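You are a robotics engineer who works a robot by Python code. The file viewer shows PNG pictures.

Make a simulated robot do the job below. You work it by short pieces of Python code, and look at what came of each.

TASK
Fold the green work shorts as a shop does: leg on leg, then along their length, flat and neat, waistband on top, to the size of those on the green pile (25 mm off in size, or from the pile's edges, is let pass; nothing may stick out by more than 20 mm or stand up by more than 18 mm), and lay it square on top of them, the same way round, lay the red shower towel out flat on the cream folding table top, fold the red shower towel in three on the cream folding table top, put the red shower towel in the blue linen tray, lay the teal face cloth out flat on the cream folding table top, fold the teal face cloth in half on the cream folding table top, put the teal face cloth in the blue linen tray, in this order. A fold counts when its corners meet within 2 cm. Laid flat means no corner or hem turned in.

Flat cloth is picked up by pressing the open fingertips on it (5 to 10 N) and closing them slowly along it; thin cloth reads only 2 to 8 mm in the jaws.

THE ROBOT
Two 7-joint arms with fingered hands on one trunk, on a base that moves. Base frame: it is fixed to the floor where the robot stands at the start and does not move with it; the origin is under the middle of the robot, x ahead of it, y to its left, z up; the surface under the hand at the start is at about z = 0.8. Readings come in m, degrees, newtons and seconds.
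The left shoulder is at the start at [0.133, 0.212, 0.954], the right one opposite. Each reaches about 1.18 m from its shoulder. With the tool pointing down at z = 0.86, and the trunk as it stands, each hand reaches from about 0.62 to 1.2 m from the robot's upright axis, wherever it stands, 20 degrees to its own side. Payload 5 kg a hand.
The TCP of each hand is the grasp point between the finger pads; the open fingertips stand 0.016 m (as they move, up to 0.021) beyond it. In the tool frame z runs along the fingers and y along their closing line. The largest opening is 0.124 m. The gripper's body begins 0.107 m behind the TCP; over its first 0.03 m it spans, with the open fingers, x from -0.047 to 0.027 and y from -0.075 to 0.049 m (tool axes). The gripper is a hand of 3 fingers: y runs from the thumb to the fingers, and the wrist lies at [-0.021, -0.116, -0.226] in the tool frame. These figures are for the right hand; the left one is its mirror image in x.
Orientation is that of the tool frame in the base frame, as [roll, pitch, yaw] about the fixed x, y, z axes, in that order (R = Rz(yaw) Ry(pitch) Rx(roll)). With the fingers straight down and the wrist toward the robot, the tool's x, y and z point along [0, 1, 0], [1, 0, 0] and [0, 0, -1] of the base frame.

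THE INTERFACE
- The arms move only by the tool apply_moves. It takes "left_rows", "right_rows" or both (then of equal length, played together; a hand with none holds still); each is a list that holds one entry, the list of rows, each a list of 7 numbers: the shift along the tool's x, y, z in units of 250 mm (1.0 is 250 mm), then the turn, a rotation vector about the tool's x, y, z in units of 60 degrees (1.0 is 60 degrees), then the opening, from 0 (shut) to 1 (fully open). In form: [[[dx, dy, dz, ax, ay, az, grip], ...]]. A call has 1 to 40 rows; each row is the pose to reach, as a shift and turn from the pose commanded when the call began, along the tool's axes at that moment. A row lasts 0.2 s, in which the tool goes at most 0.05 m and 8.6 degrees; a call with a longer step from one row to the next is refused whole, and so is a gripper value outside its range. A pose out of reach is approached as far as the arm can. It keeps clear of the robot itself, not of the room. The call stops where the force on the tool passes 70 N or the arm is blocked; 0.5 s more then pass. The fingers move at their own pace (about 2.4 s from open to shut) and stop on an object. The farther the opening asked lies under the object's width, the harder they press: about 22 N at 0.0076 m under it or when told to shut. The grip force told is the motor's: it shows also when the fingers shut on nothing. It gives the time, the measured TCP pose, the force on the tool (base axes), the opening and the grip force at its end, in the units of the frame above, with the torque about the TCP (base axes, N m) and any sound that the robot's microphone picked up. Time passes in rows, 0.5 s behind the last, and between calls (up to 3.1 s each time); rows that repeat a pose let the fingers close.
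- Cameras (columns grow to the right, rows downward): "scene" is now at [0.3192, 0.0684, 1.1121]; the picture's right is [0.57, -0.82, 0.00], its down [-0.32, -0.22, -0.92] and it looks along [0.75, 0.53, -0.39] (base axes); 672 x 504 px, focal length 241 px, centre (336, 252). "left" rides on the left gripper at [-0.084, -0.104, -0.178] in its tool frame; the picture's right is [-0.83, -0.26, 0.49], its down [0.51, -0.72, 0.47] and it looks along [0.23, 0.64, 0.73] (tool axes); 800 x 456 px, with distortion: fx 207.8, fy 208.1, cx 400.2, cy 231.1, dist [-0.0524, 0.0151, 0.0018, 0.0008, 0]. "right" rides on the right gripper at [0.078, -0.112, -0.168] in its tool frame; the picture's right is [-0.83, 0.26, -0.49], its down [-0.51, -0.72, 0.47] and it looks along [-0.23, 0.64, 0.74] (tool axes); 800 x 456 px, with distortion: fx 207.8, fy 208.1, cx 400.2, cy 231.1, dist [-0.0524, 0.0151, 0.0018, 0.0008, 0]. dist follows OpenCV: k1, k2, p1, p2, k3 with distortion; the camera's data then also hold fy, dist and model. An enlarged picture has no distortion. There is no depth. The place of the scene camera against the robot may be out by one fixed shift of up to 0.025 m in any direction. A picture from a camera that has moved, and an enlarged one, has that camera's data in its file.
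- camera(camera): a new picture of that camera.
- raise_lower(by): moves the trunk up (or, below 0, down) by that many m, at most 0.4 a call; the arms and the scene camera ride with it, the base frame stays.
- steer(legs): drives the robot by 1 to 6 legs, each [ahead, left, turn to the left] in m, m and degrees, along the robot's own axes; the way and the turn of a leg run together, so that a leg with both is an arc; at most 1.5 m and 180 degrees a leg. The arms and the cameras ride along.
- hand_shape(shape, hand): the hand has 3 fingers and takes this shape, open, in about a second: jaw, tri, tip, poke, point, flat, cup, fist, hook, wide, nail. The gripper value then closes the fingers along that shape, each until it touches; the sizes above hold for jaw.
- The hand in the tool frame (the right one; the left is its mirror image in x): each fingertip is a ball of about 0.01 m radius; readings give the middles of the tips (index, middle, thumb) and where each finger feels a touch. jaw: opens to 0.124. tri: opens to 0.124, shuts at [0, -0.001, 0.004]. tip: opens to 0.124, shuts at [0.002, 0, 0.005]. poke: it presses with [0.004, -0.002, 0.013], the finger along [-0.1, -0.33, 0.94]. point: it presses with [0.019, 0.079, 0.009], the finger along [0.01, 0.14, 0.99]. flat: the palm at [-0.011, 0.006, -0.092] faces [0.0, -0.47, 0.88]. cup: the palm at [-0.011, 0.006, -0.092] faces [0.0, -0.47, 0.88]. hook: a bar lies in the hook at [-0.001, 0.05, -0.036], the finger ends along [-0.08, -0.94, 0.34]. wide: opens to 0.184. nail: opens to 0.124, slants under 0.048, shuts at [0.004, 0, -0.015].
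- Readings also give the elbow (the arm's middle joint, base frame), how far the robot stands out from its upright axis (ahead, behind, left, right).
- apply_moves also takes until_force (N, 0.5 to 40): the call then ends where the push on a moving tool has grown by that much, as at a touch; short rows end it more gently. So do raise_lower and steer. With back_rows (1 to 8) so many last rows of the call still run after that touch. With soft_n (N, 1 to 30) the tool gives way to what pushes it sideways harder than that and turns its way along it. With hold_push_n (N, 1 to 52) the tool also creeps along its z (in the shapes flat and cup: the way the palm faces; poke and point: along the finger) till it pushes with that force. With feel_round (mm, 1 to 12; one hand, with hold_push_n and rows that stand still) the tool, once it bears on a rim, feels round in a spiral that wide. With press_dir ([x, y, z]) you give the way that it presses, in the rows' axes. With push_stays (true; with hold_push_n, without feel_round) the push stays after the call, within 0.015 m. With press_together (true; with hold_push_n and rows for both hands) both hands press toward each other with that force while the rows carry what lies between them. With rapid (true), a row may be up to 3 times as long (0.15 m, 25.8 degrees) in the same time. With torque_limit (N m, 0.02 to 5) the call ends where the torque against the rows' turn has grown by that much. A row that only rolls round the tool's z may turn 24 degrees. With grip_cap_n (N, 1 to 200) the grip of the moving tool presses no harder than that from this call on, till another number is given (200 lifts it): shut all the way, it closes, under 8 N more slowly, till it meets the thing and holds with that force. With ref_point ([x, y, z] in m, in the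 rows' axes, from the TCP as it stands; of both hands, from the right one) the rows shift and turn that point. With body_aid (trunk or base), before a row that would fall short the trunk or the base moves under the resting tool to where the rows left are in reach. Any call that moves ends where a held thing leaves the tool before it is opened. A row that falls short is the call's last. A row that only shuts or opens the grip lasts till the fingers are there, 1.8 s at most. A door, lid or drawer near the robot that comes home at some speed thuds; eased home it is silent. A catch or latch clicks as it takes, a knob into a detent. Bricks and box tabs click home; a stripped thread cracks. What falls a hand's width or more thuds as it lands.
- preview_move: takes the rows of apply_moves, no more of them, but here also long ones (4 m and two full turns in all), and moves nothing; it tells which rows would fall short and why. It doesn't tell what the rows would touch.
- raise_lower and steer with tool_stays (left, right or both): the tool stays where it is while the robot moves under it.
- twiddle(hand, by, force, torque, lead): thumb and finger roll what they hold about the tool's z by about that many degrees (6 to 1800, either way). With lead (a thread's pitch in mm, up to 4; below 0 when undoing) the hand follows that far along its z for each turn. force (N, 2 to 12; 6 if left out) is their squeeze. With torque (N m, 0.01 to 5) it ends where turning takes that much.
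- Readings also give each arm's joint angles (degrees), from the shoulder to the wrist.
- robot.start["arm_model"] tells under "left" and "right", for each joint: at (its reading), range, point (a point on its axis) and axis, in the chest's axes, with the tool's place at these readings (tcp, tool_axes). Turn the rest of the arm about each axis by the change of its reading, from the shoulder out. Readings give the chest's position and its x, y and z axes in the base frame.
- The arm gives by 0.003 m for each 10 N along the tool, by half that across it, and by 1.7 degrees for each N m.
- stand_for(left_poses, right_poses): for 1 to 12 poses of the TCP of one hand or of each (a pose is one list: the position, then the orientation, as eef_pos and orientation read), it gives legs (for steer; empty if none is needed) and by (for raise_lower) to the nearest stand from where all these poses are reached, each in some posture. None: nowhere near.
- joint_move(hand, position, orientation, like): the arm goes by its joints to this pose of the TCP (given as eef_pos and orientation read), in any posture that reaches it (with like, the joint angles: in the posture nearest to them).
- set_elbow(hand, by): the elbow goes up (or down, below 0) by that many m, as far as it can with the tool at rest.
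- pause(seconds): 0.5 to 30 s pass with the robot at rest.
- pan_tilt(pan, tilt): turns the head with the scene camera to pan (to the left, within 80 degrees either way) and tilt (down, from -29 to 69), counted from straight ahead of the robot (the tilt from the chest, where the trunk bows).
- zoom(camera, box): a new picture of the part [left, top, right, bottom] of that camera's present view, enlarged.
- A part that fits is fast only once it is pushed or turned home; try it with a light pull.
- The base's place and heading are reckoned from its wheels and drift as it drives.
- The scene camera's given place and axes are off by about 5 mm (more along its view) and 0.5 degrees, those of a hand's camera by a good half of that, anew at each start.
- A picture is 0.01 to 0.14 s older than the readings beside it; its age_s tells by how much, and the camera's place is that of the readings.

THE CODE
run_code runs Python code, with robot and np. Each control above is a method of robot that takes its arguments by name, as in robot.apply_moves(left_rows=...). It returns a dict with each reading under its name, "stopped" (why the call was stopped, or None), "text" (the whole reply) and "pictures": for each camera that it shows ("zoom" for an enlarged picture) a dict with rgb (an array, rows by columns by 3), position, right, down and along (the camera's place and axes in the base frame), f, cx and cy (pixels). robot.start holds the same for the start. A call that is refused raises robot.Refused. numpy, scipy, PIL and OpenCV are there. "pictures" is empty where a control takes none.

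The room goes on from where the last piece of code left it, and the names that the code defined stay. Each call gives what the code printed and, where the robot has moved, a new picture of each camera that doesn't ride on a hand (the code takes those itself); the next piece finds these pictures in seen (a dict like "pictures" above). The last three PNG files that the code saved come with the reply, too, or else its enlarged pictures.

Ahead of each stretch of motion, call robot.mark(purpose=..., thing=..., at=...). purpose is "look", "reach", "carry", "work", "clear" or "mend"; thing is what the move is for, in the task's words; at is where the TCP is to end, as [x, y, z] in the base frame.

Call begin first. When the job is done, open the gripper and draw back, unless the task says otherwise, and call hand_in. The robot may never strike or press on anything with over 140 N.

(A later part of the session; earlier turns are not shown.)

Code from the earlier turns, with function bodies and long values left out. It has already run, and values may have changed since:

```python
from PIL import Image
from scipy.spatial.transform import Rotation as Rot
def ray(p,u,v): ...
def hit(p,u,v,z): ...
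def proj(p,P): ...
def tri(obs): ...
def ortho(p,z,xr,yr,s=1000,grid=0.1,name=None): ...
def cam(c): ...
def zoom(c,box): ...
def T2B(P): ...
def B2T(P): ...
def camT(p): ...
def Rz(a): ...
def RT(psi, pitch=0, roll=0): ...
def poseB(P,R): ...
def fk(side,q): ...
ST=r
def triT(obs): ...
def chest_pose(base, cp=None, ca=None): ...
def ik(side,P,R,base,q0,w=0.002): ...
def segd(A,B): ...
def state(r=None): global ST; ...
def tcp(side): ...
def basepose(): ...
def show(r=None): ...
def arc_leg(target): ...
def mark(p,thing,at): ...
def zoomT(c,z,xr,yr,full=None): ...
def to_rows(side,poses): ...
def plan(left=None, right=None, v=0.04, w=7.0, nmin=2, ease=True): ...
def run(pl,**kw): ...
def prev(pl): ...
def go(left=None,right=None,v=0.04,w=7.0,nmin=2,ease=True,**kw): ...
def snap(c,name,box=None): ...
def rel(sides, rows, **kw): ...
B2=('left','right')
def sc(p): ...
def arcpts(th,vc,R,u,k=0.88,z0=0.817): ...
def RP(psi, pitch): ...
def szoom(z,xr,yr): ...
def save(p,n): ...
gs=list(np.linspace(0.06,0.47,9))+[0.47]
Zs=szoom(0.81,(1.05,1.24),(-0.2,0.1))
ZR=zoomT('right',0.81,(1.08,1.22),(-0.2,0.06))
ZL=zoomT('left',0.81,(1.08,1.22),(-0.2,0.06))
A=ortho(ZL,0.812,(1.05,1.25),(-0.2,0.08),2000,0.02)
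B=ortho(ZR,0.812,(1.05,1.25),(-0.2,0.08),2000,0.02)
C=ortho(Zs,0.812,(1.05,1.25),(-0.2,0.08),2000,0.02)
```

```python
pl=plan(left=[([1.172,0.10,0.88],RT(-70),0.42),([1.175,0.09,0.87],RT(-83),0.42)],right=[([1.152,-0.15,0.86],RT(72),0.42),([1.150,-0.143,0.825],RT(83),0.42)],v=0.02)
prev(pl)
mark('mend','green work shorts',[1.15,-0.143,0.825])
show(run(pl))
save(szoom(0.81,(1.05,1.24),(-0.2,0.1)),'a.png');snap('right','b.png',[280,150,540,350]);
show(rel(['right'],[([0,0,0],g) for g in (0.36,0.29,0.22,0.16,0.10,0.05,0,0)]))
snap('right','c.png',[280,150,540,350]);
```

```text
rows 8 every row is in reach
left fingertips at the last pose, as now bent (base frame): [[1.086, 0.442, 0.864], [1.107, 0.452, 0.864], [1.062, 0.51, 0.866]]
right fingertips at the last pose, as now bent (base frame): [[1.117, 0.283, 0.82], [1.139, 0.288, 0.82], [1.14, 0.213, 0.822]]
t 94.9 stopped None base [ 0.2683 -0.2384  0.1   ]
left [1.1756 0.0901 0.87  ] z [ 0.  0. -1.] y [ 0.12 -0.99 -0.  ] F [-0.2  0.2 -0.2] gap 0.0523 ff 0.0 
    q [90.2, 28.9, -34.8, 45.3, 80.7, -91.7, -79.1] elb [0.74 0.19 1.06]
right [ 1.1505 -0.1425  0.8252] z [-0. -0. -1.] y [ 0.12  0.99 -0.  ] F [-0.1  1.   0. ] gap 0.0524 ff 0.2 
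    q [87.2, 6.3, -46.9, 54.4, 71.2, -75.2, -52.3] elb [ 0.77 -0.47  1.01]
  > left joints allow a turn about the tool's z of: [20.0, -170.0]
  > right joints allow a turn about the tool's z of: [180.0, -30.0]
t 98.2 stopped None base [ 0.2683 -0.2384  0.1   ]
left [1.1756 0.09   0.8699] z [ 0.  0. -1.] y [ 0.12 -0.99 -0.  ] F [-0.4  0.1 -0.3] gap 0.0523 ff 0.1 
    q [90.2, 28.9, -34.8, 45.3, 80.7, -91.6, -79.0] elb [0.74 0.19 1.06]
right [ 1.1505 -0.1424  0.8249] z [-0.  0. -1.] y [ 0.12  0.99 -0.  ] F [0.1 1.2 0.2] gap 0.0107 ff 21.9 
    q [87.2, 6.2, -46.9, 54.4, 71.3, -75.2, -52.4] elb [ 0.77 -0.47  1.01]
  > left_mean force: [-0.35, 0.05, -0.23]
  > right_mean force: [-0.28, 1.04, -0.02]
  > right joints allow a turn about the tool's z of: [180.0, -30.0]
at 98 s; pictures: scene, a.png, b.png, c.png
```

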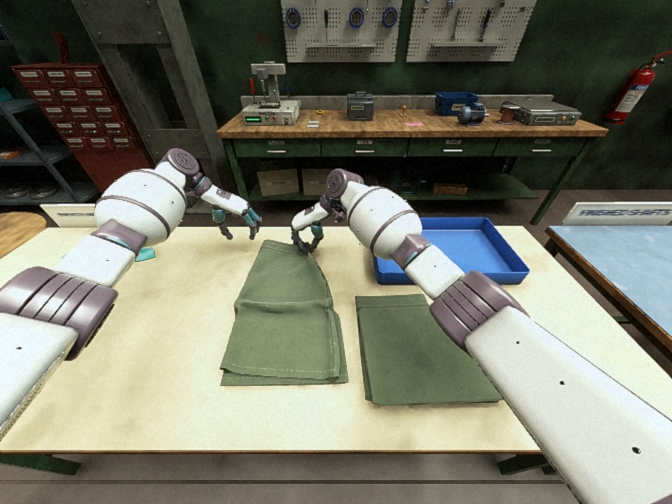

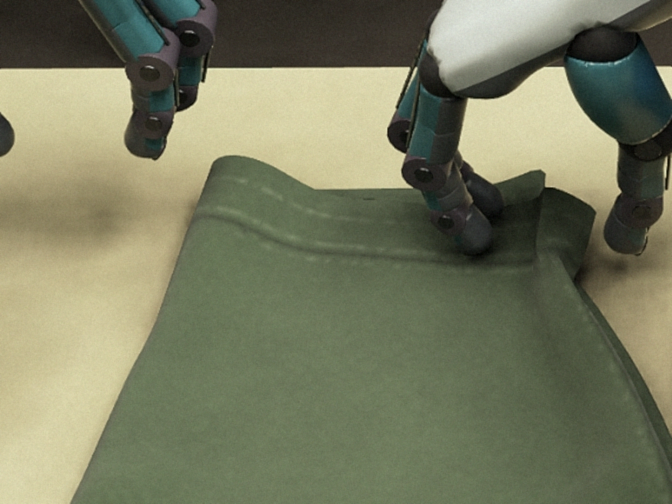

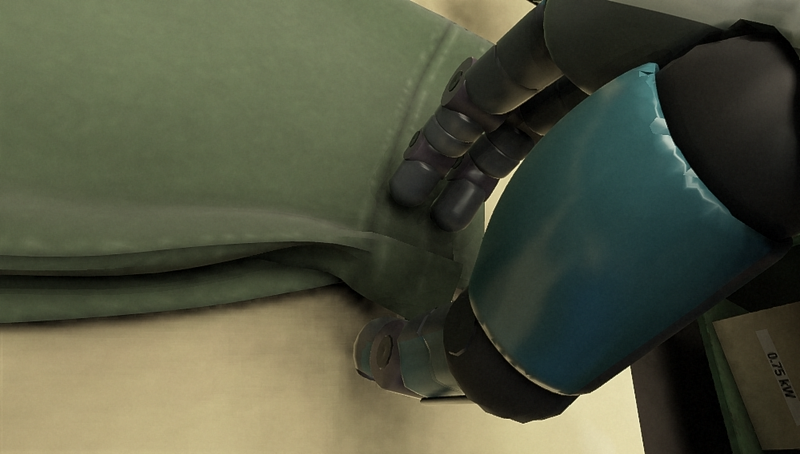

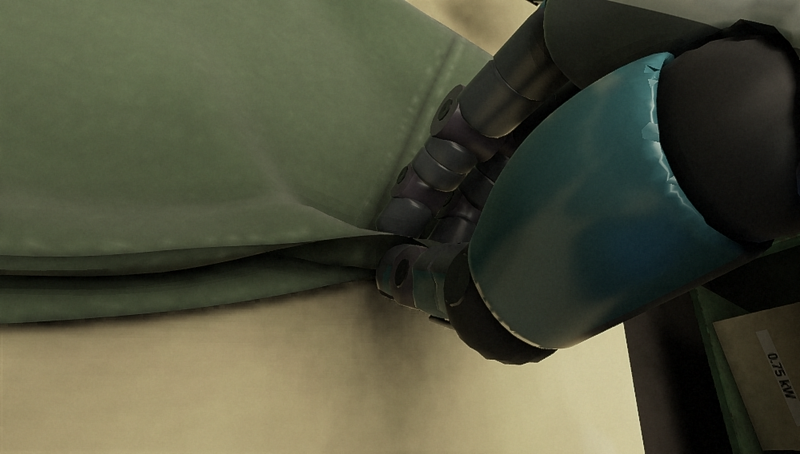

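```python
show(go(right=[([1.158,-0.128,0.85],None,0),([1.175,-0.10,0.862],None,0),([1.178,-0.112,0.836],None,0)],v=0.012))
save(szoom(0.81,(0.9,1.24),(-0.25,0.1)),'a.png');snap('right','b.png',[200,100,580,380]);snap('left','c.png')
```

```text
t 100.6 stopped None base [ 0.2683 -0.2384  0.1   ]
left [1.1757 0.09   0.8699] z [ 0.  0. -1.] y [ 0.12 -0.99 -0.  ] F [-0.2  0.3 -0.3] gap 0.0523 ff 0.0 
    q [90.2, 28.9, -34.8, 45.3, 80.7, -91.6, -79.0] elb [0.74 0.19 1.06]
right [ 1.178  -0.112   0.8356] z [-0.  0. -1.] y [0.12 0.99 0.  ] F [-0.1  1.   0. ] gap 0.0032 ff 22.1 
    q [91.7, 0.3, -46.0, 43.0, 71.0, -74.2, -56.4] elb [ 0.79 -0.43  1.04]
  > right joints allow a turn about the tool's z of: [160.0, -20.0]
at 101 s; pictures: scene, a.png, b.png, c.png
```

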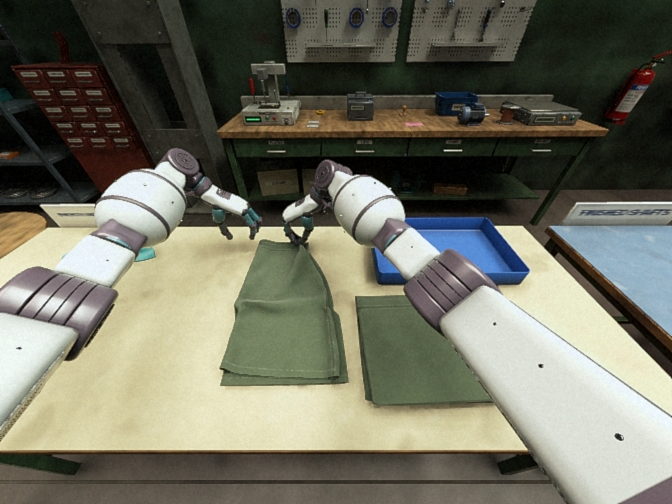

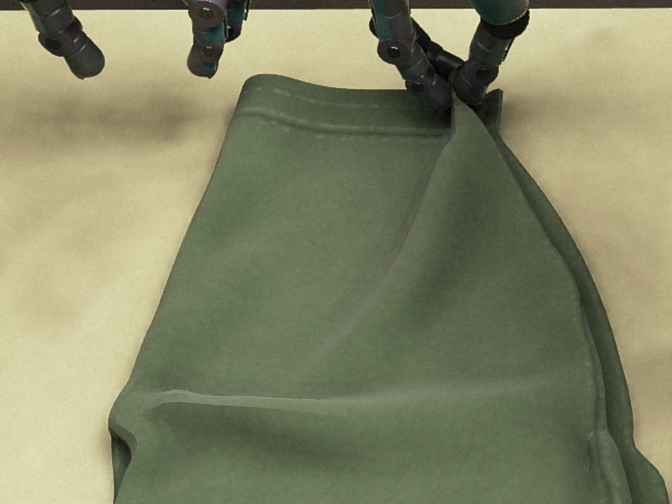

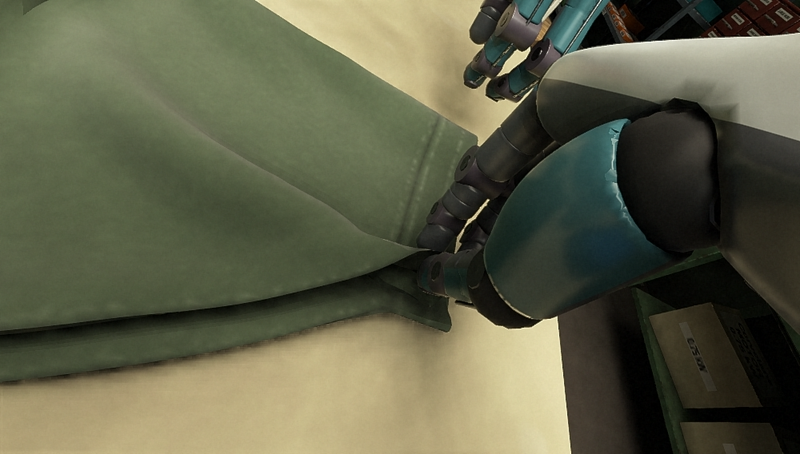

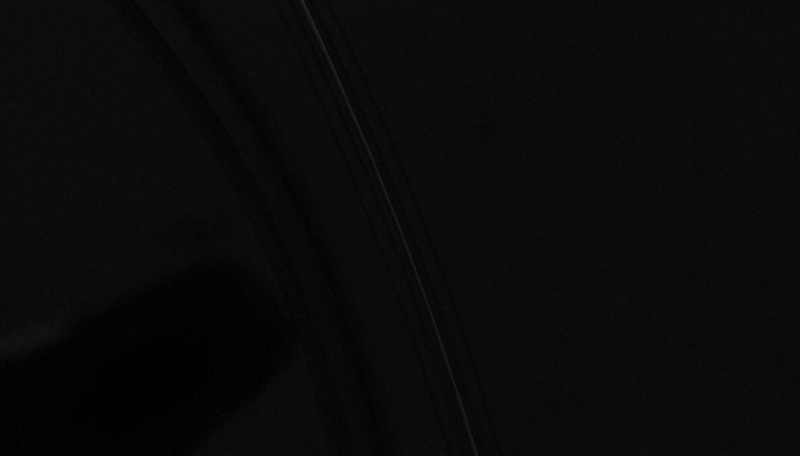

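```python
show(rel(['right'],[([0,-0.004*k,0.002*k],g) for k,g in zip((0.3,0.6,1,1,1),(0.12,0.25,0.38,0.45,0.45))]))
Zs=szoom(0.81,(1.05,1.24),(-0.2,0.1));save(Zs,'a.png');ZR=snap('right','b.png',[280,170,540,370]);save(szoom(0.81,(0.7,1.24),(-0.28,0.1)),'c.png')
```

```text
t 106.4 stopped None base [ 0.2683 -0.2384  0.1   ]
left [1.1757 0.09   0.8699] z [ 0.  0. -1.] y [ 0.12 -0.99 -0.  ] F [-0.4  0.4 -0.3] gap 0.0523 ff 0.1 
    q [90.2, 28.9, -34.8, 45.3, 80.7, -91.6, -79.0] elb [0.74 0.19 1.06]
right [ 1.178  -0.1164  0.8378] z [-0.  0. -1.] y [ 0.12  0.99 -0.  ] F [-0.   1.2 -0.2] gap 0.0516 ff 0.0 
    q [91.5, 0.9, -45.9, 43.7, 71.0, -74.5, -56.2] elb [ 0.79 -0.43  1.04]
  > left_mean force: [-0.46, 0.27, -0.34]
  > right_mean force: [-0.35, 1.06, -0.2]
  > right joints allow a turn about the tool's z of: [160.0, -20.0]
at 106 s; pictures: scene, a.png, b.png, c.png
```

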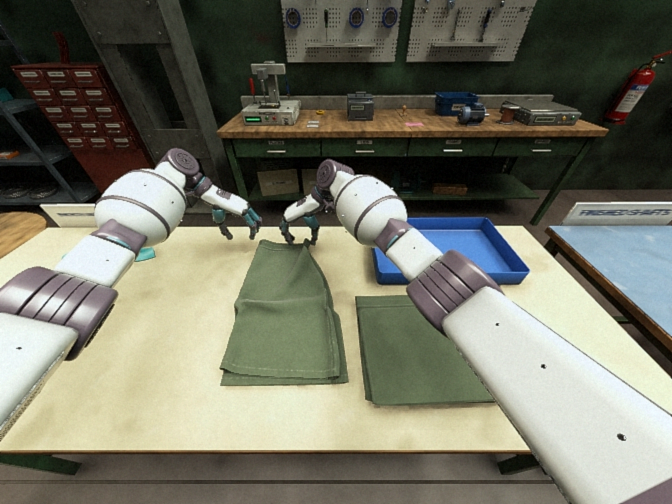

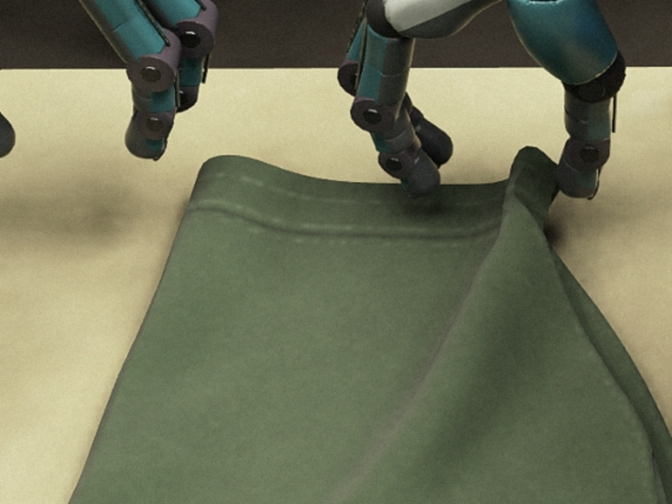

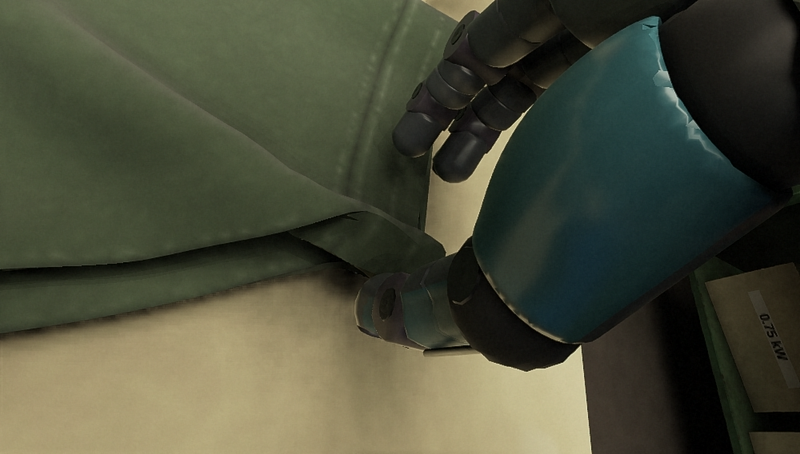

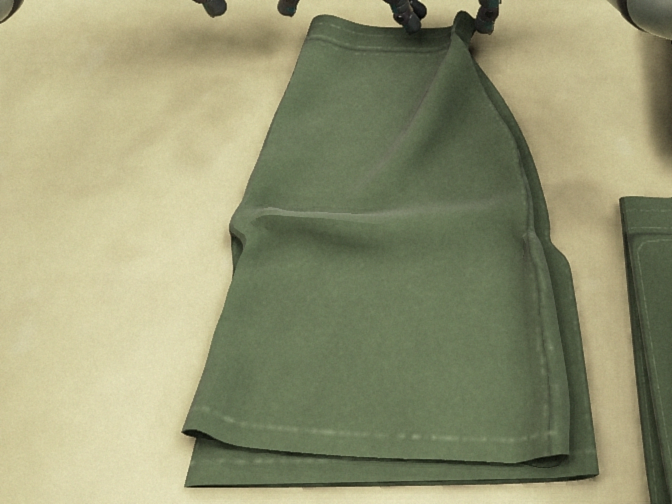

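```python
mark('reach','green work shorts',[1.168,-0.129,0.818])
go(right=[([1.170,-0.127,0.838],RT(83,3),0.55),([1.168,-0.129,0.826],RT(83,4),0.55)],v=0.012,nmin=4)
show(rel(['right'],[([0,0,-0.004],.55),([0,0,-0.006],.55)]+[([0,0,-0.006],.55)]*4,hold_push_n=5))
print(ST['right_fingertips'])
save(szoom(0.81,(1.05,1.24),(-0.2,0.1)),'a.png');snap('right','b.png',[280,170,540,370]);
```

```text
t 109.0 stopped None base [ 0.2683 -0.2384  0.1   ]
left [1.1753 0.0901 0.8701] z [ 0.  0. -1.] y [ 0.12 -0.99 -0.  ] F [-0.4  0.4 -0.4] gap 0.0523 ff 0.1 
    q [90.1, 28.9, -34.8, 45.2, 80.7, -91.6, -79.1] elb [0.74 0.19 1.06]
right [ 1.1686 -0.1285  0.8159] z [ 0.01  0.06 -1.  ] y [0.12 0.99 0.06] F [0.8 1.1 4.5] gap 0.0676 ff 0.0 
    q [88.0, 3.9, -45.5, 47.9, 73.8, -72.1, -57.6] elb [ 0.78 -0.45  1.02]
  > left_mean force: [-0.45, 0.25, -0.44]
  > right_mean force: [0.28, 0.9, 4.27]
  > right_touch: [-, -, [0.0043, -0.0501, 0.0159]]
  > right joints allow a turn about the tool's z of: [170.0, -20.0]
[[0.0074, 0.0442, 0.0046], [-0.0165, 0.045, 0.0044], [0.0004, -0.044, 0.0041]]
at 109 s; pictures: scene, a.png, b.png
```

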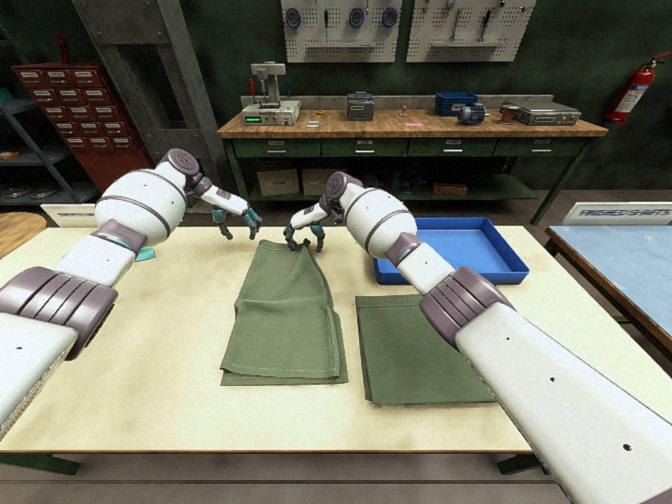

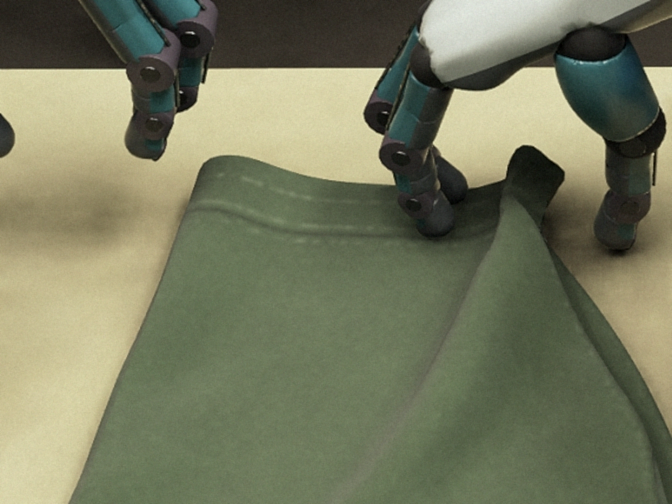

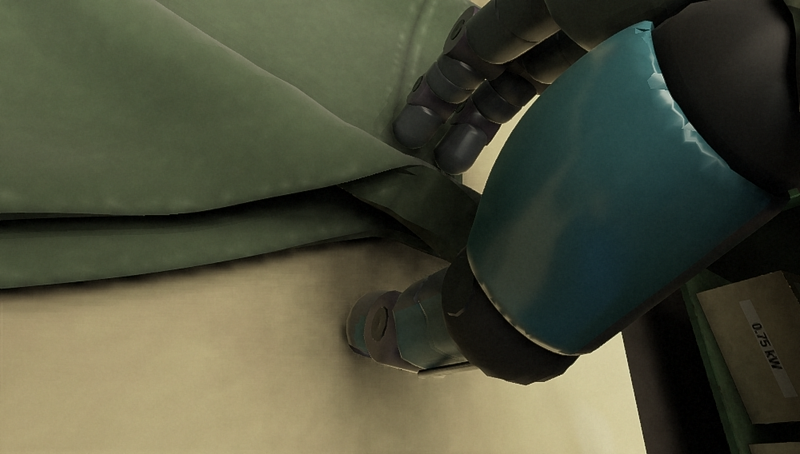

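```python
mark('work','green work shorts',[1.171,-0.097,0.817])
P0,R0=tcp('right');F=P0+R0@np.array([0,0.044,0.005])
poses=[]
for k in list(np.linspace(0,1,14)[1:])+[1,1]:
    R=Rot.from_rotvec(R0[:,0]*np.radians(-4*k)).as_matrix()@R0
    half=0.013+(0.044-0.013)*(1-k)
    poses.append((F-R@np.array([0,half,0.005]),R,0.55*(1-k)))
print(poses[-1][1][:,2],poses[-1][0])
show(run({'right':poses},hold_push_n=5))
print(ST['right_fingertips'])
save(szoom(0.81,(1.05,1.24),(-0.2,0.1)),'a.png');snap('right','b.png',[280,170,540,370]);
```

```text
[ 0.0198  0.1326 -0.991 ] [ 1.1724 -0.098   0.817 ]
t 112.5 stopped None base [ 0.2683 -0.2384  0.1   ]
left [1.1746 0.0897 0.8704] z [ 0.  0. -1.] y [ 0.12 -0.99 -0.  ] F [-0.3  0.3 -0.3] gap 0.0523 ff 0.0 
    q [90.1, 28.9, -34.8, 45.2, 80.7, -91.6, -79.0] elb [0.74 0.19 1.06]
right [ 1.1715 -0.0985  0.8169] z [ 0.02  0.14 -0.99] y [0.12 0.98 0.14] F [-1.4 -1.9  6.3] gap 0.0098 ff 22.5 
    q [87.6, 1.5, -43.4, 45.3, 75.4, -69.7, -60.4] elb [ 0.77 -0.44  1.01]
  > left_mean force: [-0.41, 0.22, -0.34]
  > right_mean force: [-0.73, -1.99, 5.35]
  > right joints allow a turn about the tool's z of: [170.0, -20.0]
[[0.0087, 0.0134, 0.0038], [-0.0151, 0.0128, 0.0036], [0.0015, -0.0083, 0.0008]]
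at 113 s; pictures: scene, a.png, b.png
```

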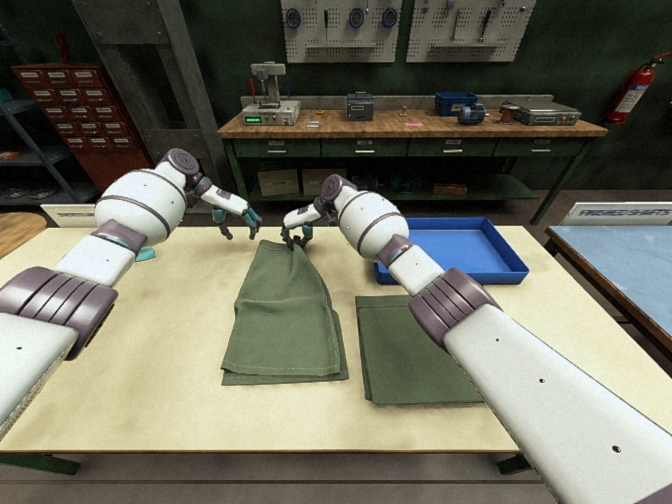

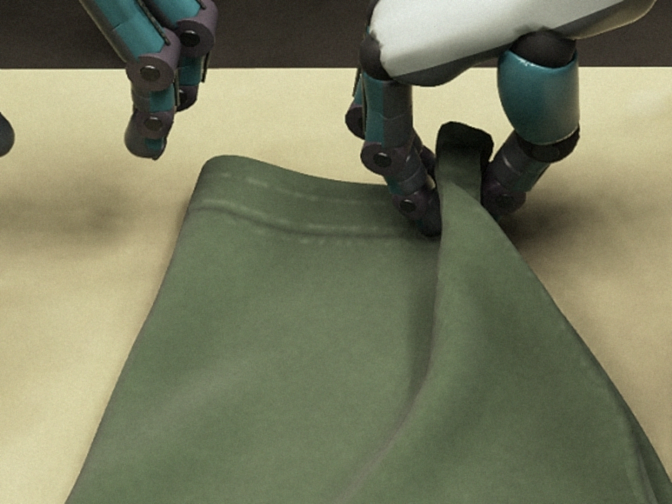

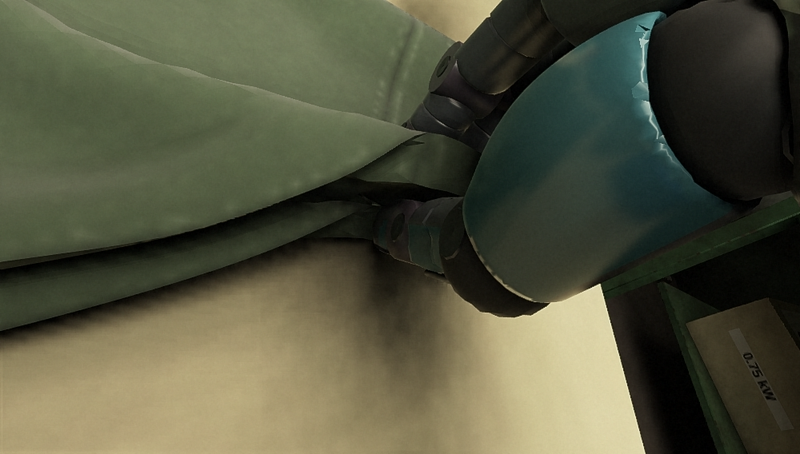

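```python
pl=plan(left=[([1.172,0.05,0.85],RT(-83,6),0.44),([1.172,0.033,0.822],RT(-83,10),0.44)],right=[([1.171,-0.099,0.832],RT(83,20),0),([1.171,-0.100,0.842],RT(83,26),0)],v=0.012,w=4)
prev(pl)
mark('reach','green work shorts',[1.172,0.033,0.822])
show(run(pl))
save(szoom(0.81,(1.05,1.24),(-0.2,0.1)),'a.png');snap('right','b.png',[220,150,560,390]);snap('left','c.png')
```

```text
rows 8 every row is in reach
left fingertips at the last pose, as now bent (base frame): [[1.103, 0.387, 0.822], [1.124, 0.397, 0.822], [1.078, 0.455, 0.812]]
right fingertips at the last pose, as now bent (base frame): [[1.127, 0.309, 0.841], [1.149, 0.314, 0.841], [1.137, 0.29, 0.834]]
t 114.8 stopped None base [ 0.2683 -0.2384  0.1   ]
left [1.1728 0.0335 0.8238] z [ 0.02 -0.17 -0.99] y [ 0.12 -0.98  0.17] F [-0.8  1.7  4.5] gap 0.0542 ff 0.0 
    q [85.1, 25.7, -30.3, 44.1, 85.1, -87.8, -81.9] elb [0.73 0.17 1.02]
right [ 1.1711 -0.1     0.839 ] z [ 0.05  0.43 -0.9 ] y [0.11 0.89 0.43] F [-1.2  0.6 -0.5] gap 0.0078 ff 22.0 
    q [81.9, 3.2, -33.6, 48.7, 85.6, -67.6, -69.8] elb [ 0.75 -0.46  0.98]
  > left_touch: [-, -, [-0.0054, -0.0431, 0.0164]]
  > left joints allow a turn about the tool's z of: [20.0, -180.0]
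  > right joints allow a turn about the tool's z of: [190.0, -30.0]
at 115 s; pictures: scene, a.png, b.png, c.png
```

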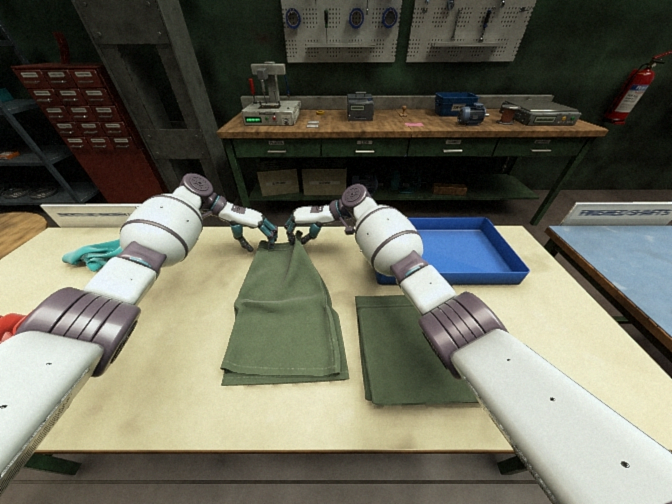

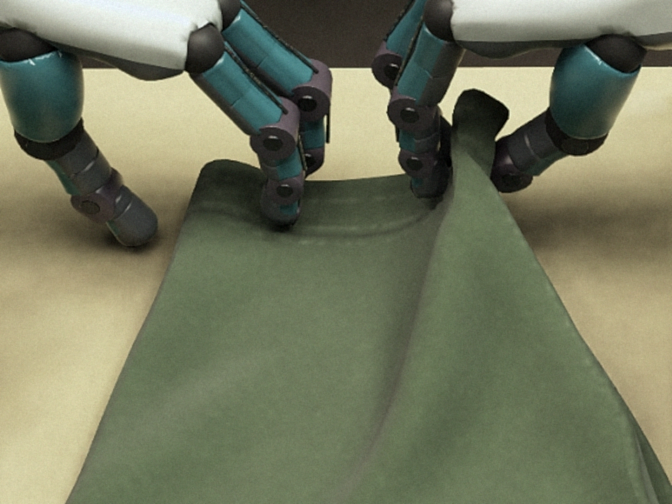

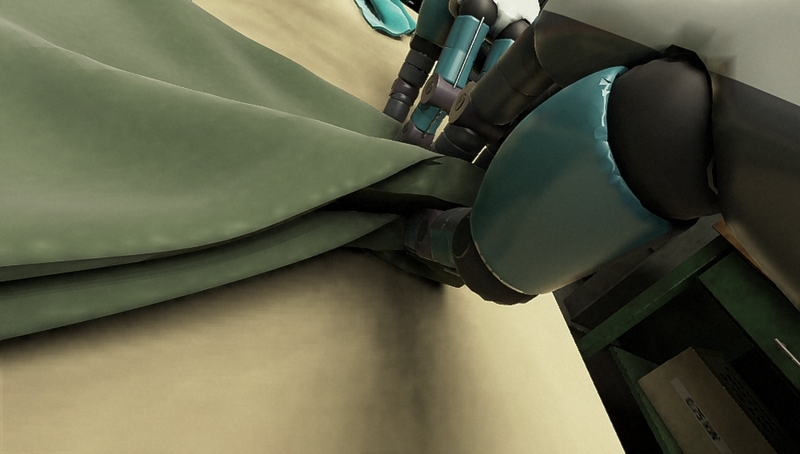

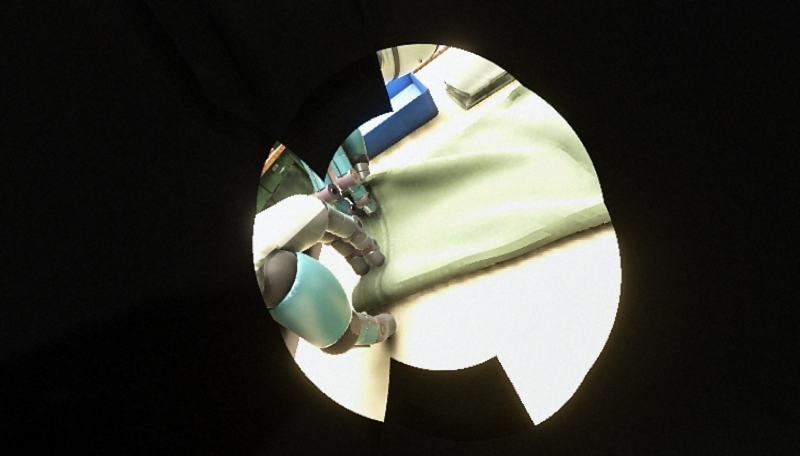

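```python
mark('work','green work shorts',[1.172,0.028,0.82])
show(rel(['left'],[([0,-0.007*k,-0.0025*k],0.44*(1-k)) for k in list(np.linspace(0,1,9)[1:])+[1]]))
show(go(left=[([1.168,0.032,0.85],RT(-85,26),0),([1.155,0.036,0.89],RT(-86,35),0)],right=[([1.168,-0.102,0.858],RT(85,30),0),([1.155,-0.104,0.89],RT(86,35),0)],v=0.012,w=4))
save(szoom(0.85,(1.03,1.24),(-0.2,0.12)),'a.png');snap('right','b.png',[180,130,600,430]);snap('left','c.png')
```

```text
t 118.2 stopped None base [ 0.2683 -0.2384  0.1   ]
left [1.1727 0.0266 0.8198] z [ 0.02 -0.17 -0.98] y [ 0.12 -0.98  0.18] F [-0.7  0.5  3.2] gap 0.0144 ff 21.8 
    q [84.7, 25.3, -30.1, 44.2, 85.2, -87.4, -81.9] elb [0.73 0.16 1.02]
right [ 1.171  -0.0996  0.8391] z [ 0.05  0.43 -0.9 ] y [0.11 0.89 0.43] F [-0.3  1.6 -0.7] gap 0.0052 ff 22.0 
    q [81.8, 3.2, -33.6, 48.8, 85.6, -67.5, -69.7] elb [ 0.75 -0.46  0.98]
  > left joints allow a turn about the tool's z of: [20.0, -180.0]
t 120.8 stopped None base [ 0.2683 -0.2384  0.1   ]
left [1.1551 0.035  0.8884] z [ 0.04 -0.57 -0.82] y [ 0.06 -0.82  0.58] F [-0.5 -1.7 -1.4] gap 0.0133 ff 21.6 
    q [83.7, 26.0, -19.5, 38.8, 102.9, -95.6, -88.7] elb [0.73 0.17 1.02]
right [ 1.1557 -0.1035  0.8895] z [ 0.05  0.57 -0.82] y [0.06 0.82 0.57] F [-0.3  3.1 -0.4] gap 0.0052 ff 22.3 
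    q [79.3, 4.4, -28.6, 54.6, 91.3, -70.2, -71.3] elb [ 0.74 -0.47  0.96]
  > left joints allow a turn about the tool's z of: [20.0, -240.0]
  > right joints allow a turn about the tool's z of: [220.0, -40.0]
at 121 s; pictures: scene, a.png, b.png, c.png
```

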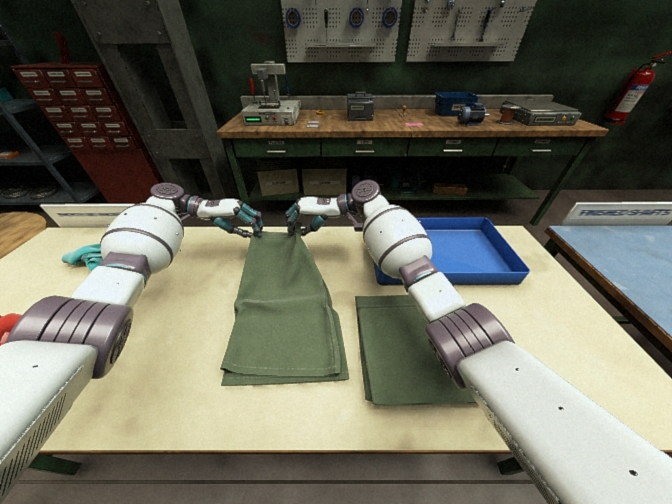

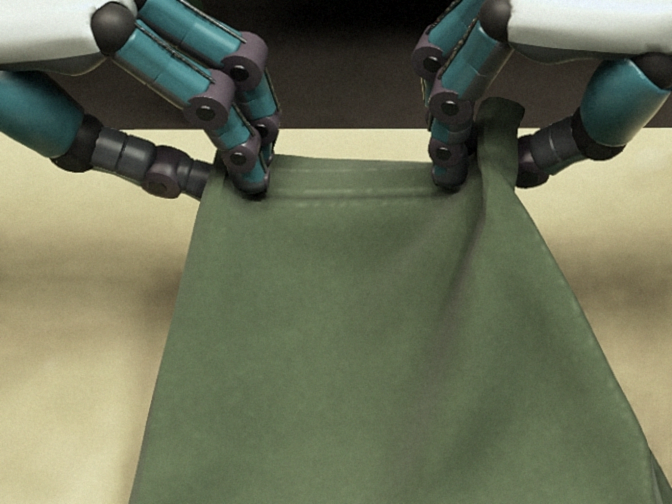

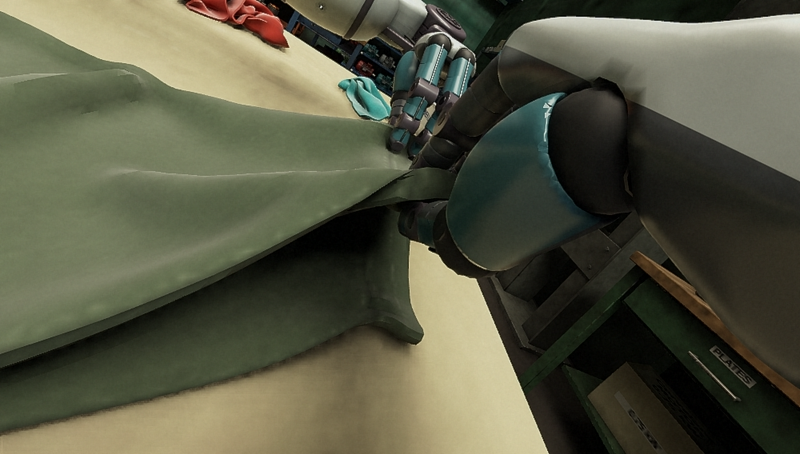

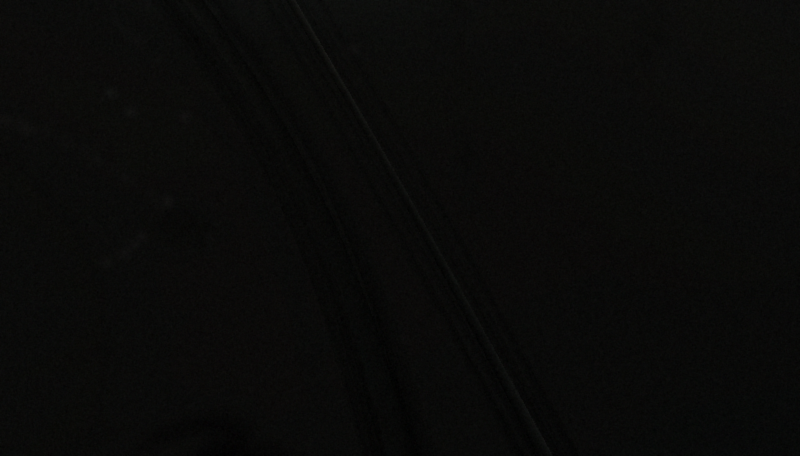

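```python
ZR=camT(zoom('right',[180,130,600,430]));save(ZR,'a.png')
print(ZR['position'])
def hitu(p,u,v,U):
    o,d=ray(p,u,v);return o+d*(U-o[0])/d[0]
for uv in [(420,343),(424,335),(412,305),(409,280),(409,240)]:
    print(uv,hit(ZR,*uv,0.803),hitu(ZR,*uv,1.185),hitu(ZR,*uv,1.195))
ortho(camT(cam('right')),0.803,(0.85,1.3),(-0.3,0.1),1800,0.05,name='b.png');
ortho(szoom(0.81,(0.68,1.24),(-0.3,0.1)),0.805,(0.68,1.36),(-0.35,0.15),1400,0.05,name='c.png');
```

```text
[ 1.0786 -0.2581  0.9563]
(420, 343) [ 1.2077 -0.1129  0.803 ] [ 1.185  -0.1385  0.83  ] [ 1.195  -0.1273  0.8181]
(424, 335) [ 1.2126 -0.1053  0.803 ] [ 1.185  -0.1368  0.8346] [ 1.195  -0.1254  0.8231]
(412, 305) [ 1.2054 -0.0818  0.803 ] [ 1.185  -0.1102  0.8276] [ 1.195  -0.0962  0.8156]
(409, 280) [ 1.206  -0.0552  0.803 ] [ 1.185  -0.0886  0.8282] [ 1.195  -0.0727  0.8162]
(409, 240) [1.2138 0.0053 0.803 ] [ 1.185  -0.0508  0.8356] [ 1.195  -0.0313  0.8243]
at 121 s; pictures: a.png, b.png, c.png
```

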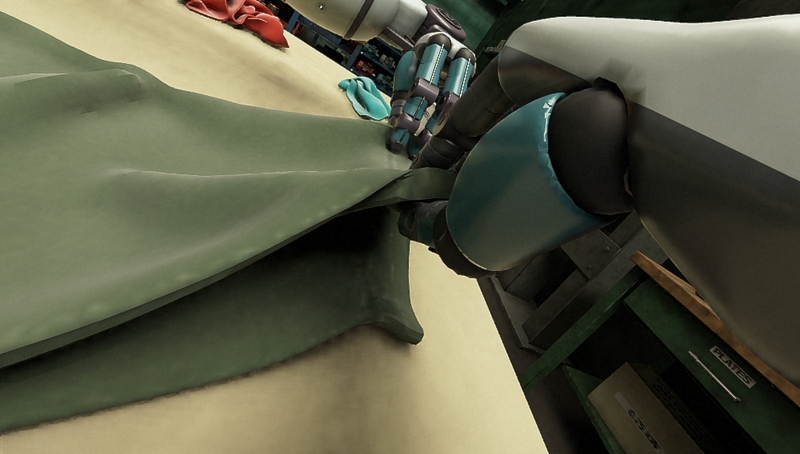

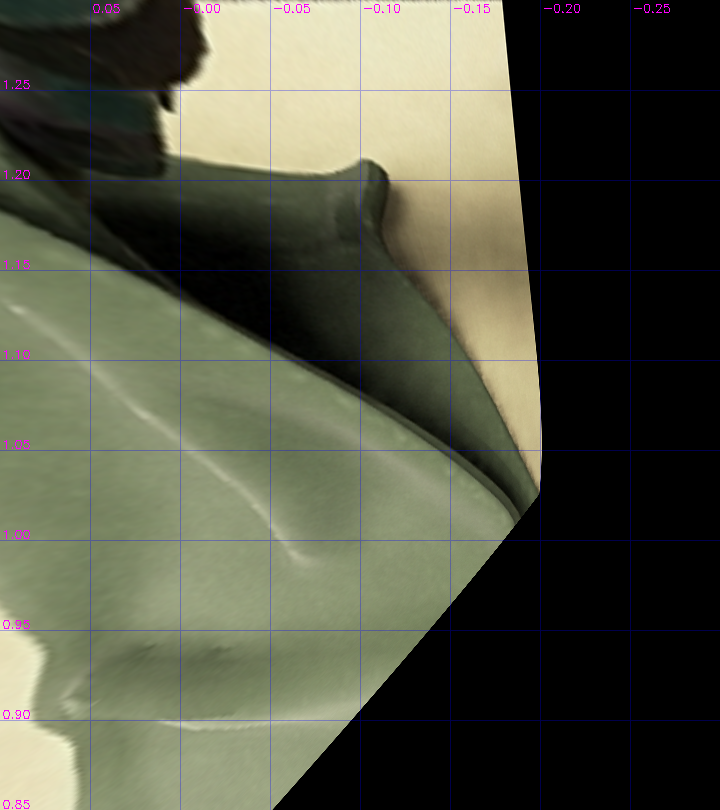

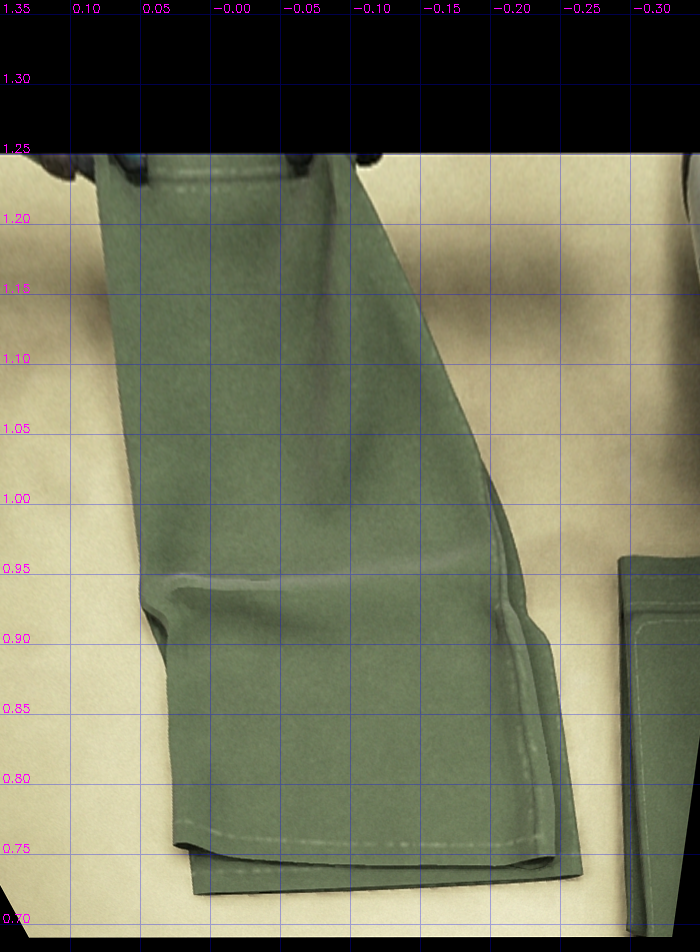

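```python
mark('mend','green work shorts',[1.166,-0.097,0.83])
show(go(left=[([1.172,0.040,0.838],RT(-84,25),0)],right=[([1.166,-0.096,0.832],RT(84,25),0)],v=0.012,w=4))
show(go(right=[([1.166,-0.112,0.836],RT(84,18),0.3),([1.166,-0.145,0.842],RT(80,10),0.4),([1.17,-0.15,0.875],RT(55,0),0.6),([1.175,-0.115,0.875],RT(12,0),0.68)],v=0.014,w=7))
Zs=szoom(0.81,(1.05,1.24),(-0.2,0.1));save(Zs,'a.png');ZR=zoomT('right',0.81,(1.08,1.22),(-0.18,0.06));save(ZR,'b.png')
B=ortho(ZR,0.806,(1.05,1.25),(-0.2,0.08),2000,0.02);C=ortho(Zs,0.806,(1.05,1.25),(-0.2,0.08),2000,0.02)
Image.fromarray(np.hstack([B,C])).save('c.png')
```

```text
t 122.8 stopped None base [ 0.2683 -0.2384  0.1   ]
left [1.1719 0.0398 0.8382] z [ 0.04 -0.42 -0.91] y [ 0.09 -0.9   0.42] F [-1.  -1.8 -0.9] gap 0.0127 ff 22.1 
    q [85.7, 24.8, -24.0, 34.7, 95.3, -91.6, -91.3] elb [0.74 0.16 1.03]
right [ 1.1661 -0.0956  0.8326] z [ 0.04  0.42 -0.9 ] y [0.09 0.9  0.43] F [ 0.1  2.7 -0.2] gap 0.0052 ff 21.6 
    q [81.7, 2.5, -33.1, 48.0, 84.9, -68.8, -70.7] elb [ 0.75 -0.45  0.98]
  > left joints allow a turn about the tool's z of: [10.0, -230.0]
  > right joints allow a turn about the tool's z of: [200.0, -30.0]
t 126.6 stopped None base [ 0.2683 -0.2384  0.1   ]
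left [1.1716 0.0407 0.8384] z [ 0.04 -0.42 -0.91] y [ 0.09 -0.9   0.42] F [-0.5  0.3 -0.7] gap 0.0086 ff 22.1 
    q [85.7, 24.9, -24.0, 34.9, 95.3, -91.6, -91.2] elb [0.74 0.16 1.03]
right [ 1.1738 -0.1152  0.8747] z [ 0. -0. -1.] y [0.98 0.21 0.  ] F [-0.1  0.   0.1] gap 0.0697 ff 0.1 
    q [83.8, 4.3, -49.2, 72.7, 22.6, -78.1, 34.3] elb [ 0.76 -0.46  0.98]
  > right joints allow a turn about the tool's z of: [90.0, -90.0]
at 127 s; pictures: scene, a.png, b.png, c.png
```

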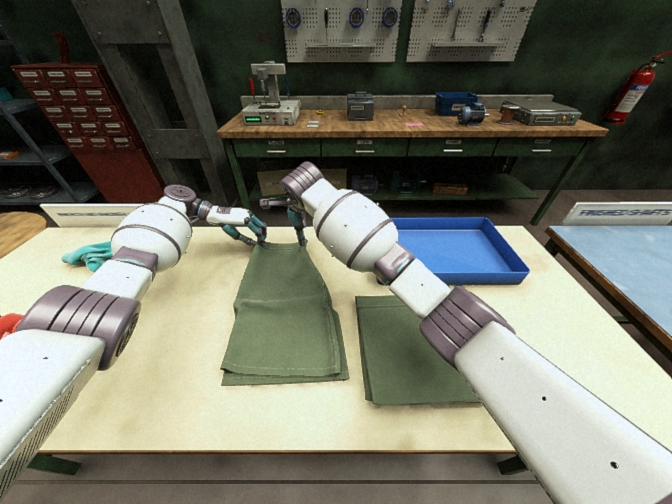

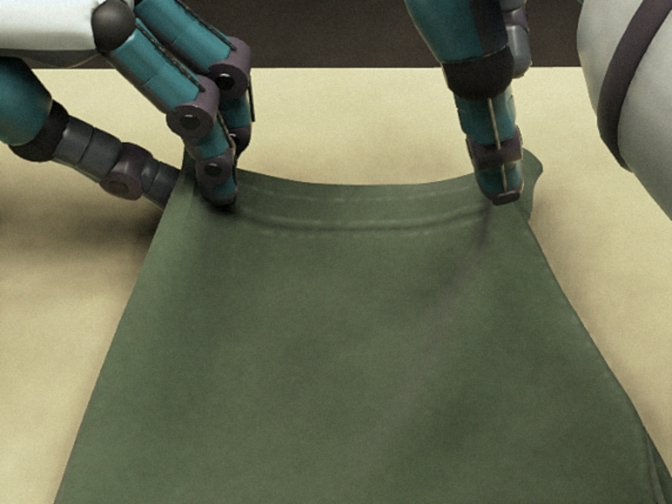

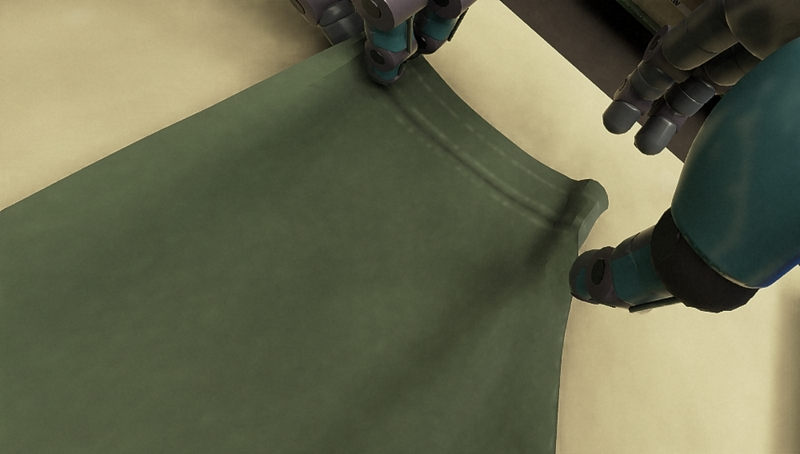

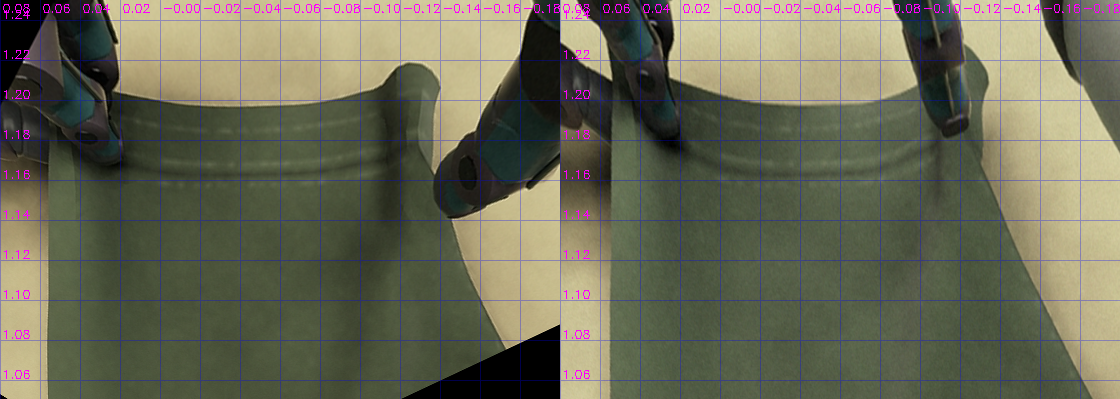

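```python
mark('reach','green work shorts',[1.167,-0.094,0.818])
go(right=[([1.168,-0.094,0.845],RT(8,-2),0.58),([1.167,-0.094,0.826],RT(8,-2),0.58)],v=0.015,nmin=4)
show(rel(['right'],[([0,0,-0.004],.58),([0,0,-0.007],.58)]+[([0,0,-0.007],.58)]*4,hold_push_n=7))
print(ST['right_fingertips'])
save(szoom(0.81,(1.05,1.24),(-0.2,0.1)),'a.png');snap('right','b.png',[280,150,540,370]);
```

```text
t 129.9 stopped None base [ 0.2683 -0.2384  0.1   ]
left [1.1712 0.0402 0.8387] z [ 0.04 -0.42 -0.91] y [ 0.09 -0.9   0.42] F [-0.5  0.1 -1. ] gap 0.0086 ff 21.8 
    q [85.7, 24.9, -24.0, 34.8, 95.3, -91.6, -91.2] elb [0.74 0.16 1.03]
right [ 1.1678 -0.0941  0.8135] z [-0.03 -0.   -1.  ] y [ 0.99  0.14 -0.03] F [ 0.5 -1.5  5.9] gap 0.0701 ff 0.0 
    q [81.6, 1.3, -51.1, 67.2, 19.2, -75.5, 39.0] elb [ 0.75 -0.43  0.97]
  > left_mean force: [-0.65, 0.02, -0.86]
  > right_mean force: [0.65, -0.77, 6.04]
  > right_touch: [-, [-0.0113, 0.0431, 0.0164], -]
  > right joints allow a turn about the tool's z of: [80.0, -90.0]
[[0.0082, 0.0465, 0.0036], [-0.0155, 0.0445, 0.0043], [-0.0003, -0.0479, 0.0033]]
at 130 s; pictures: scene, a.png, b.png
```

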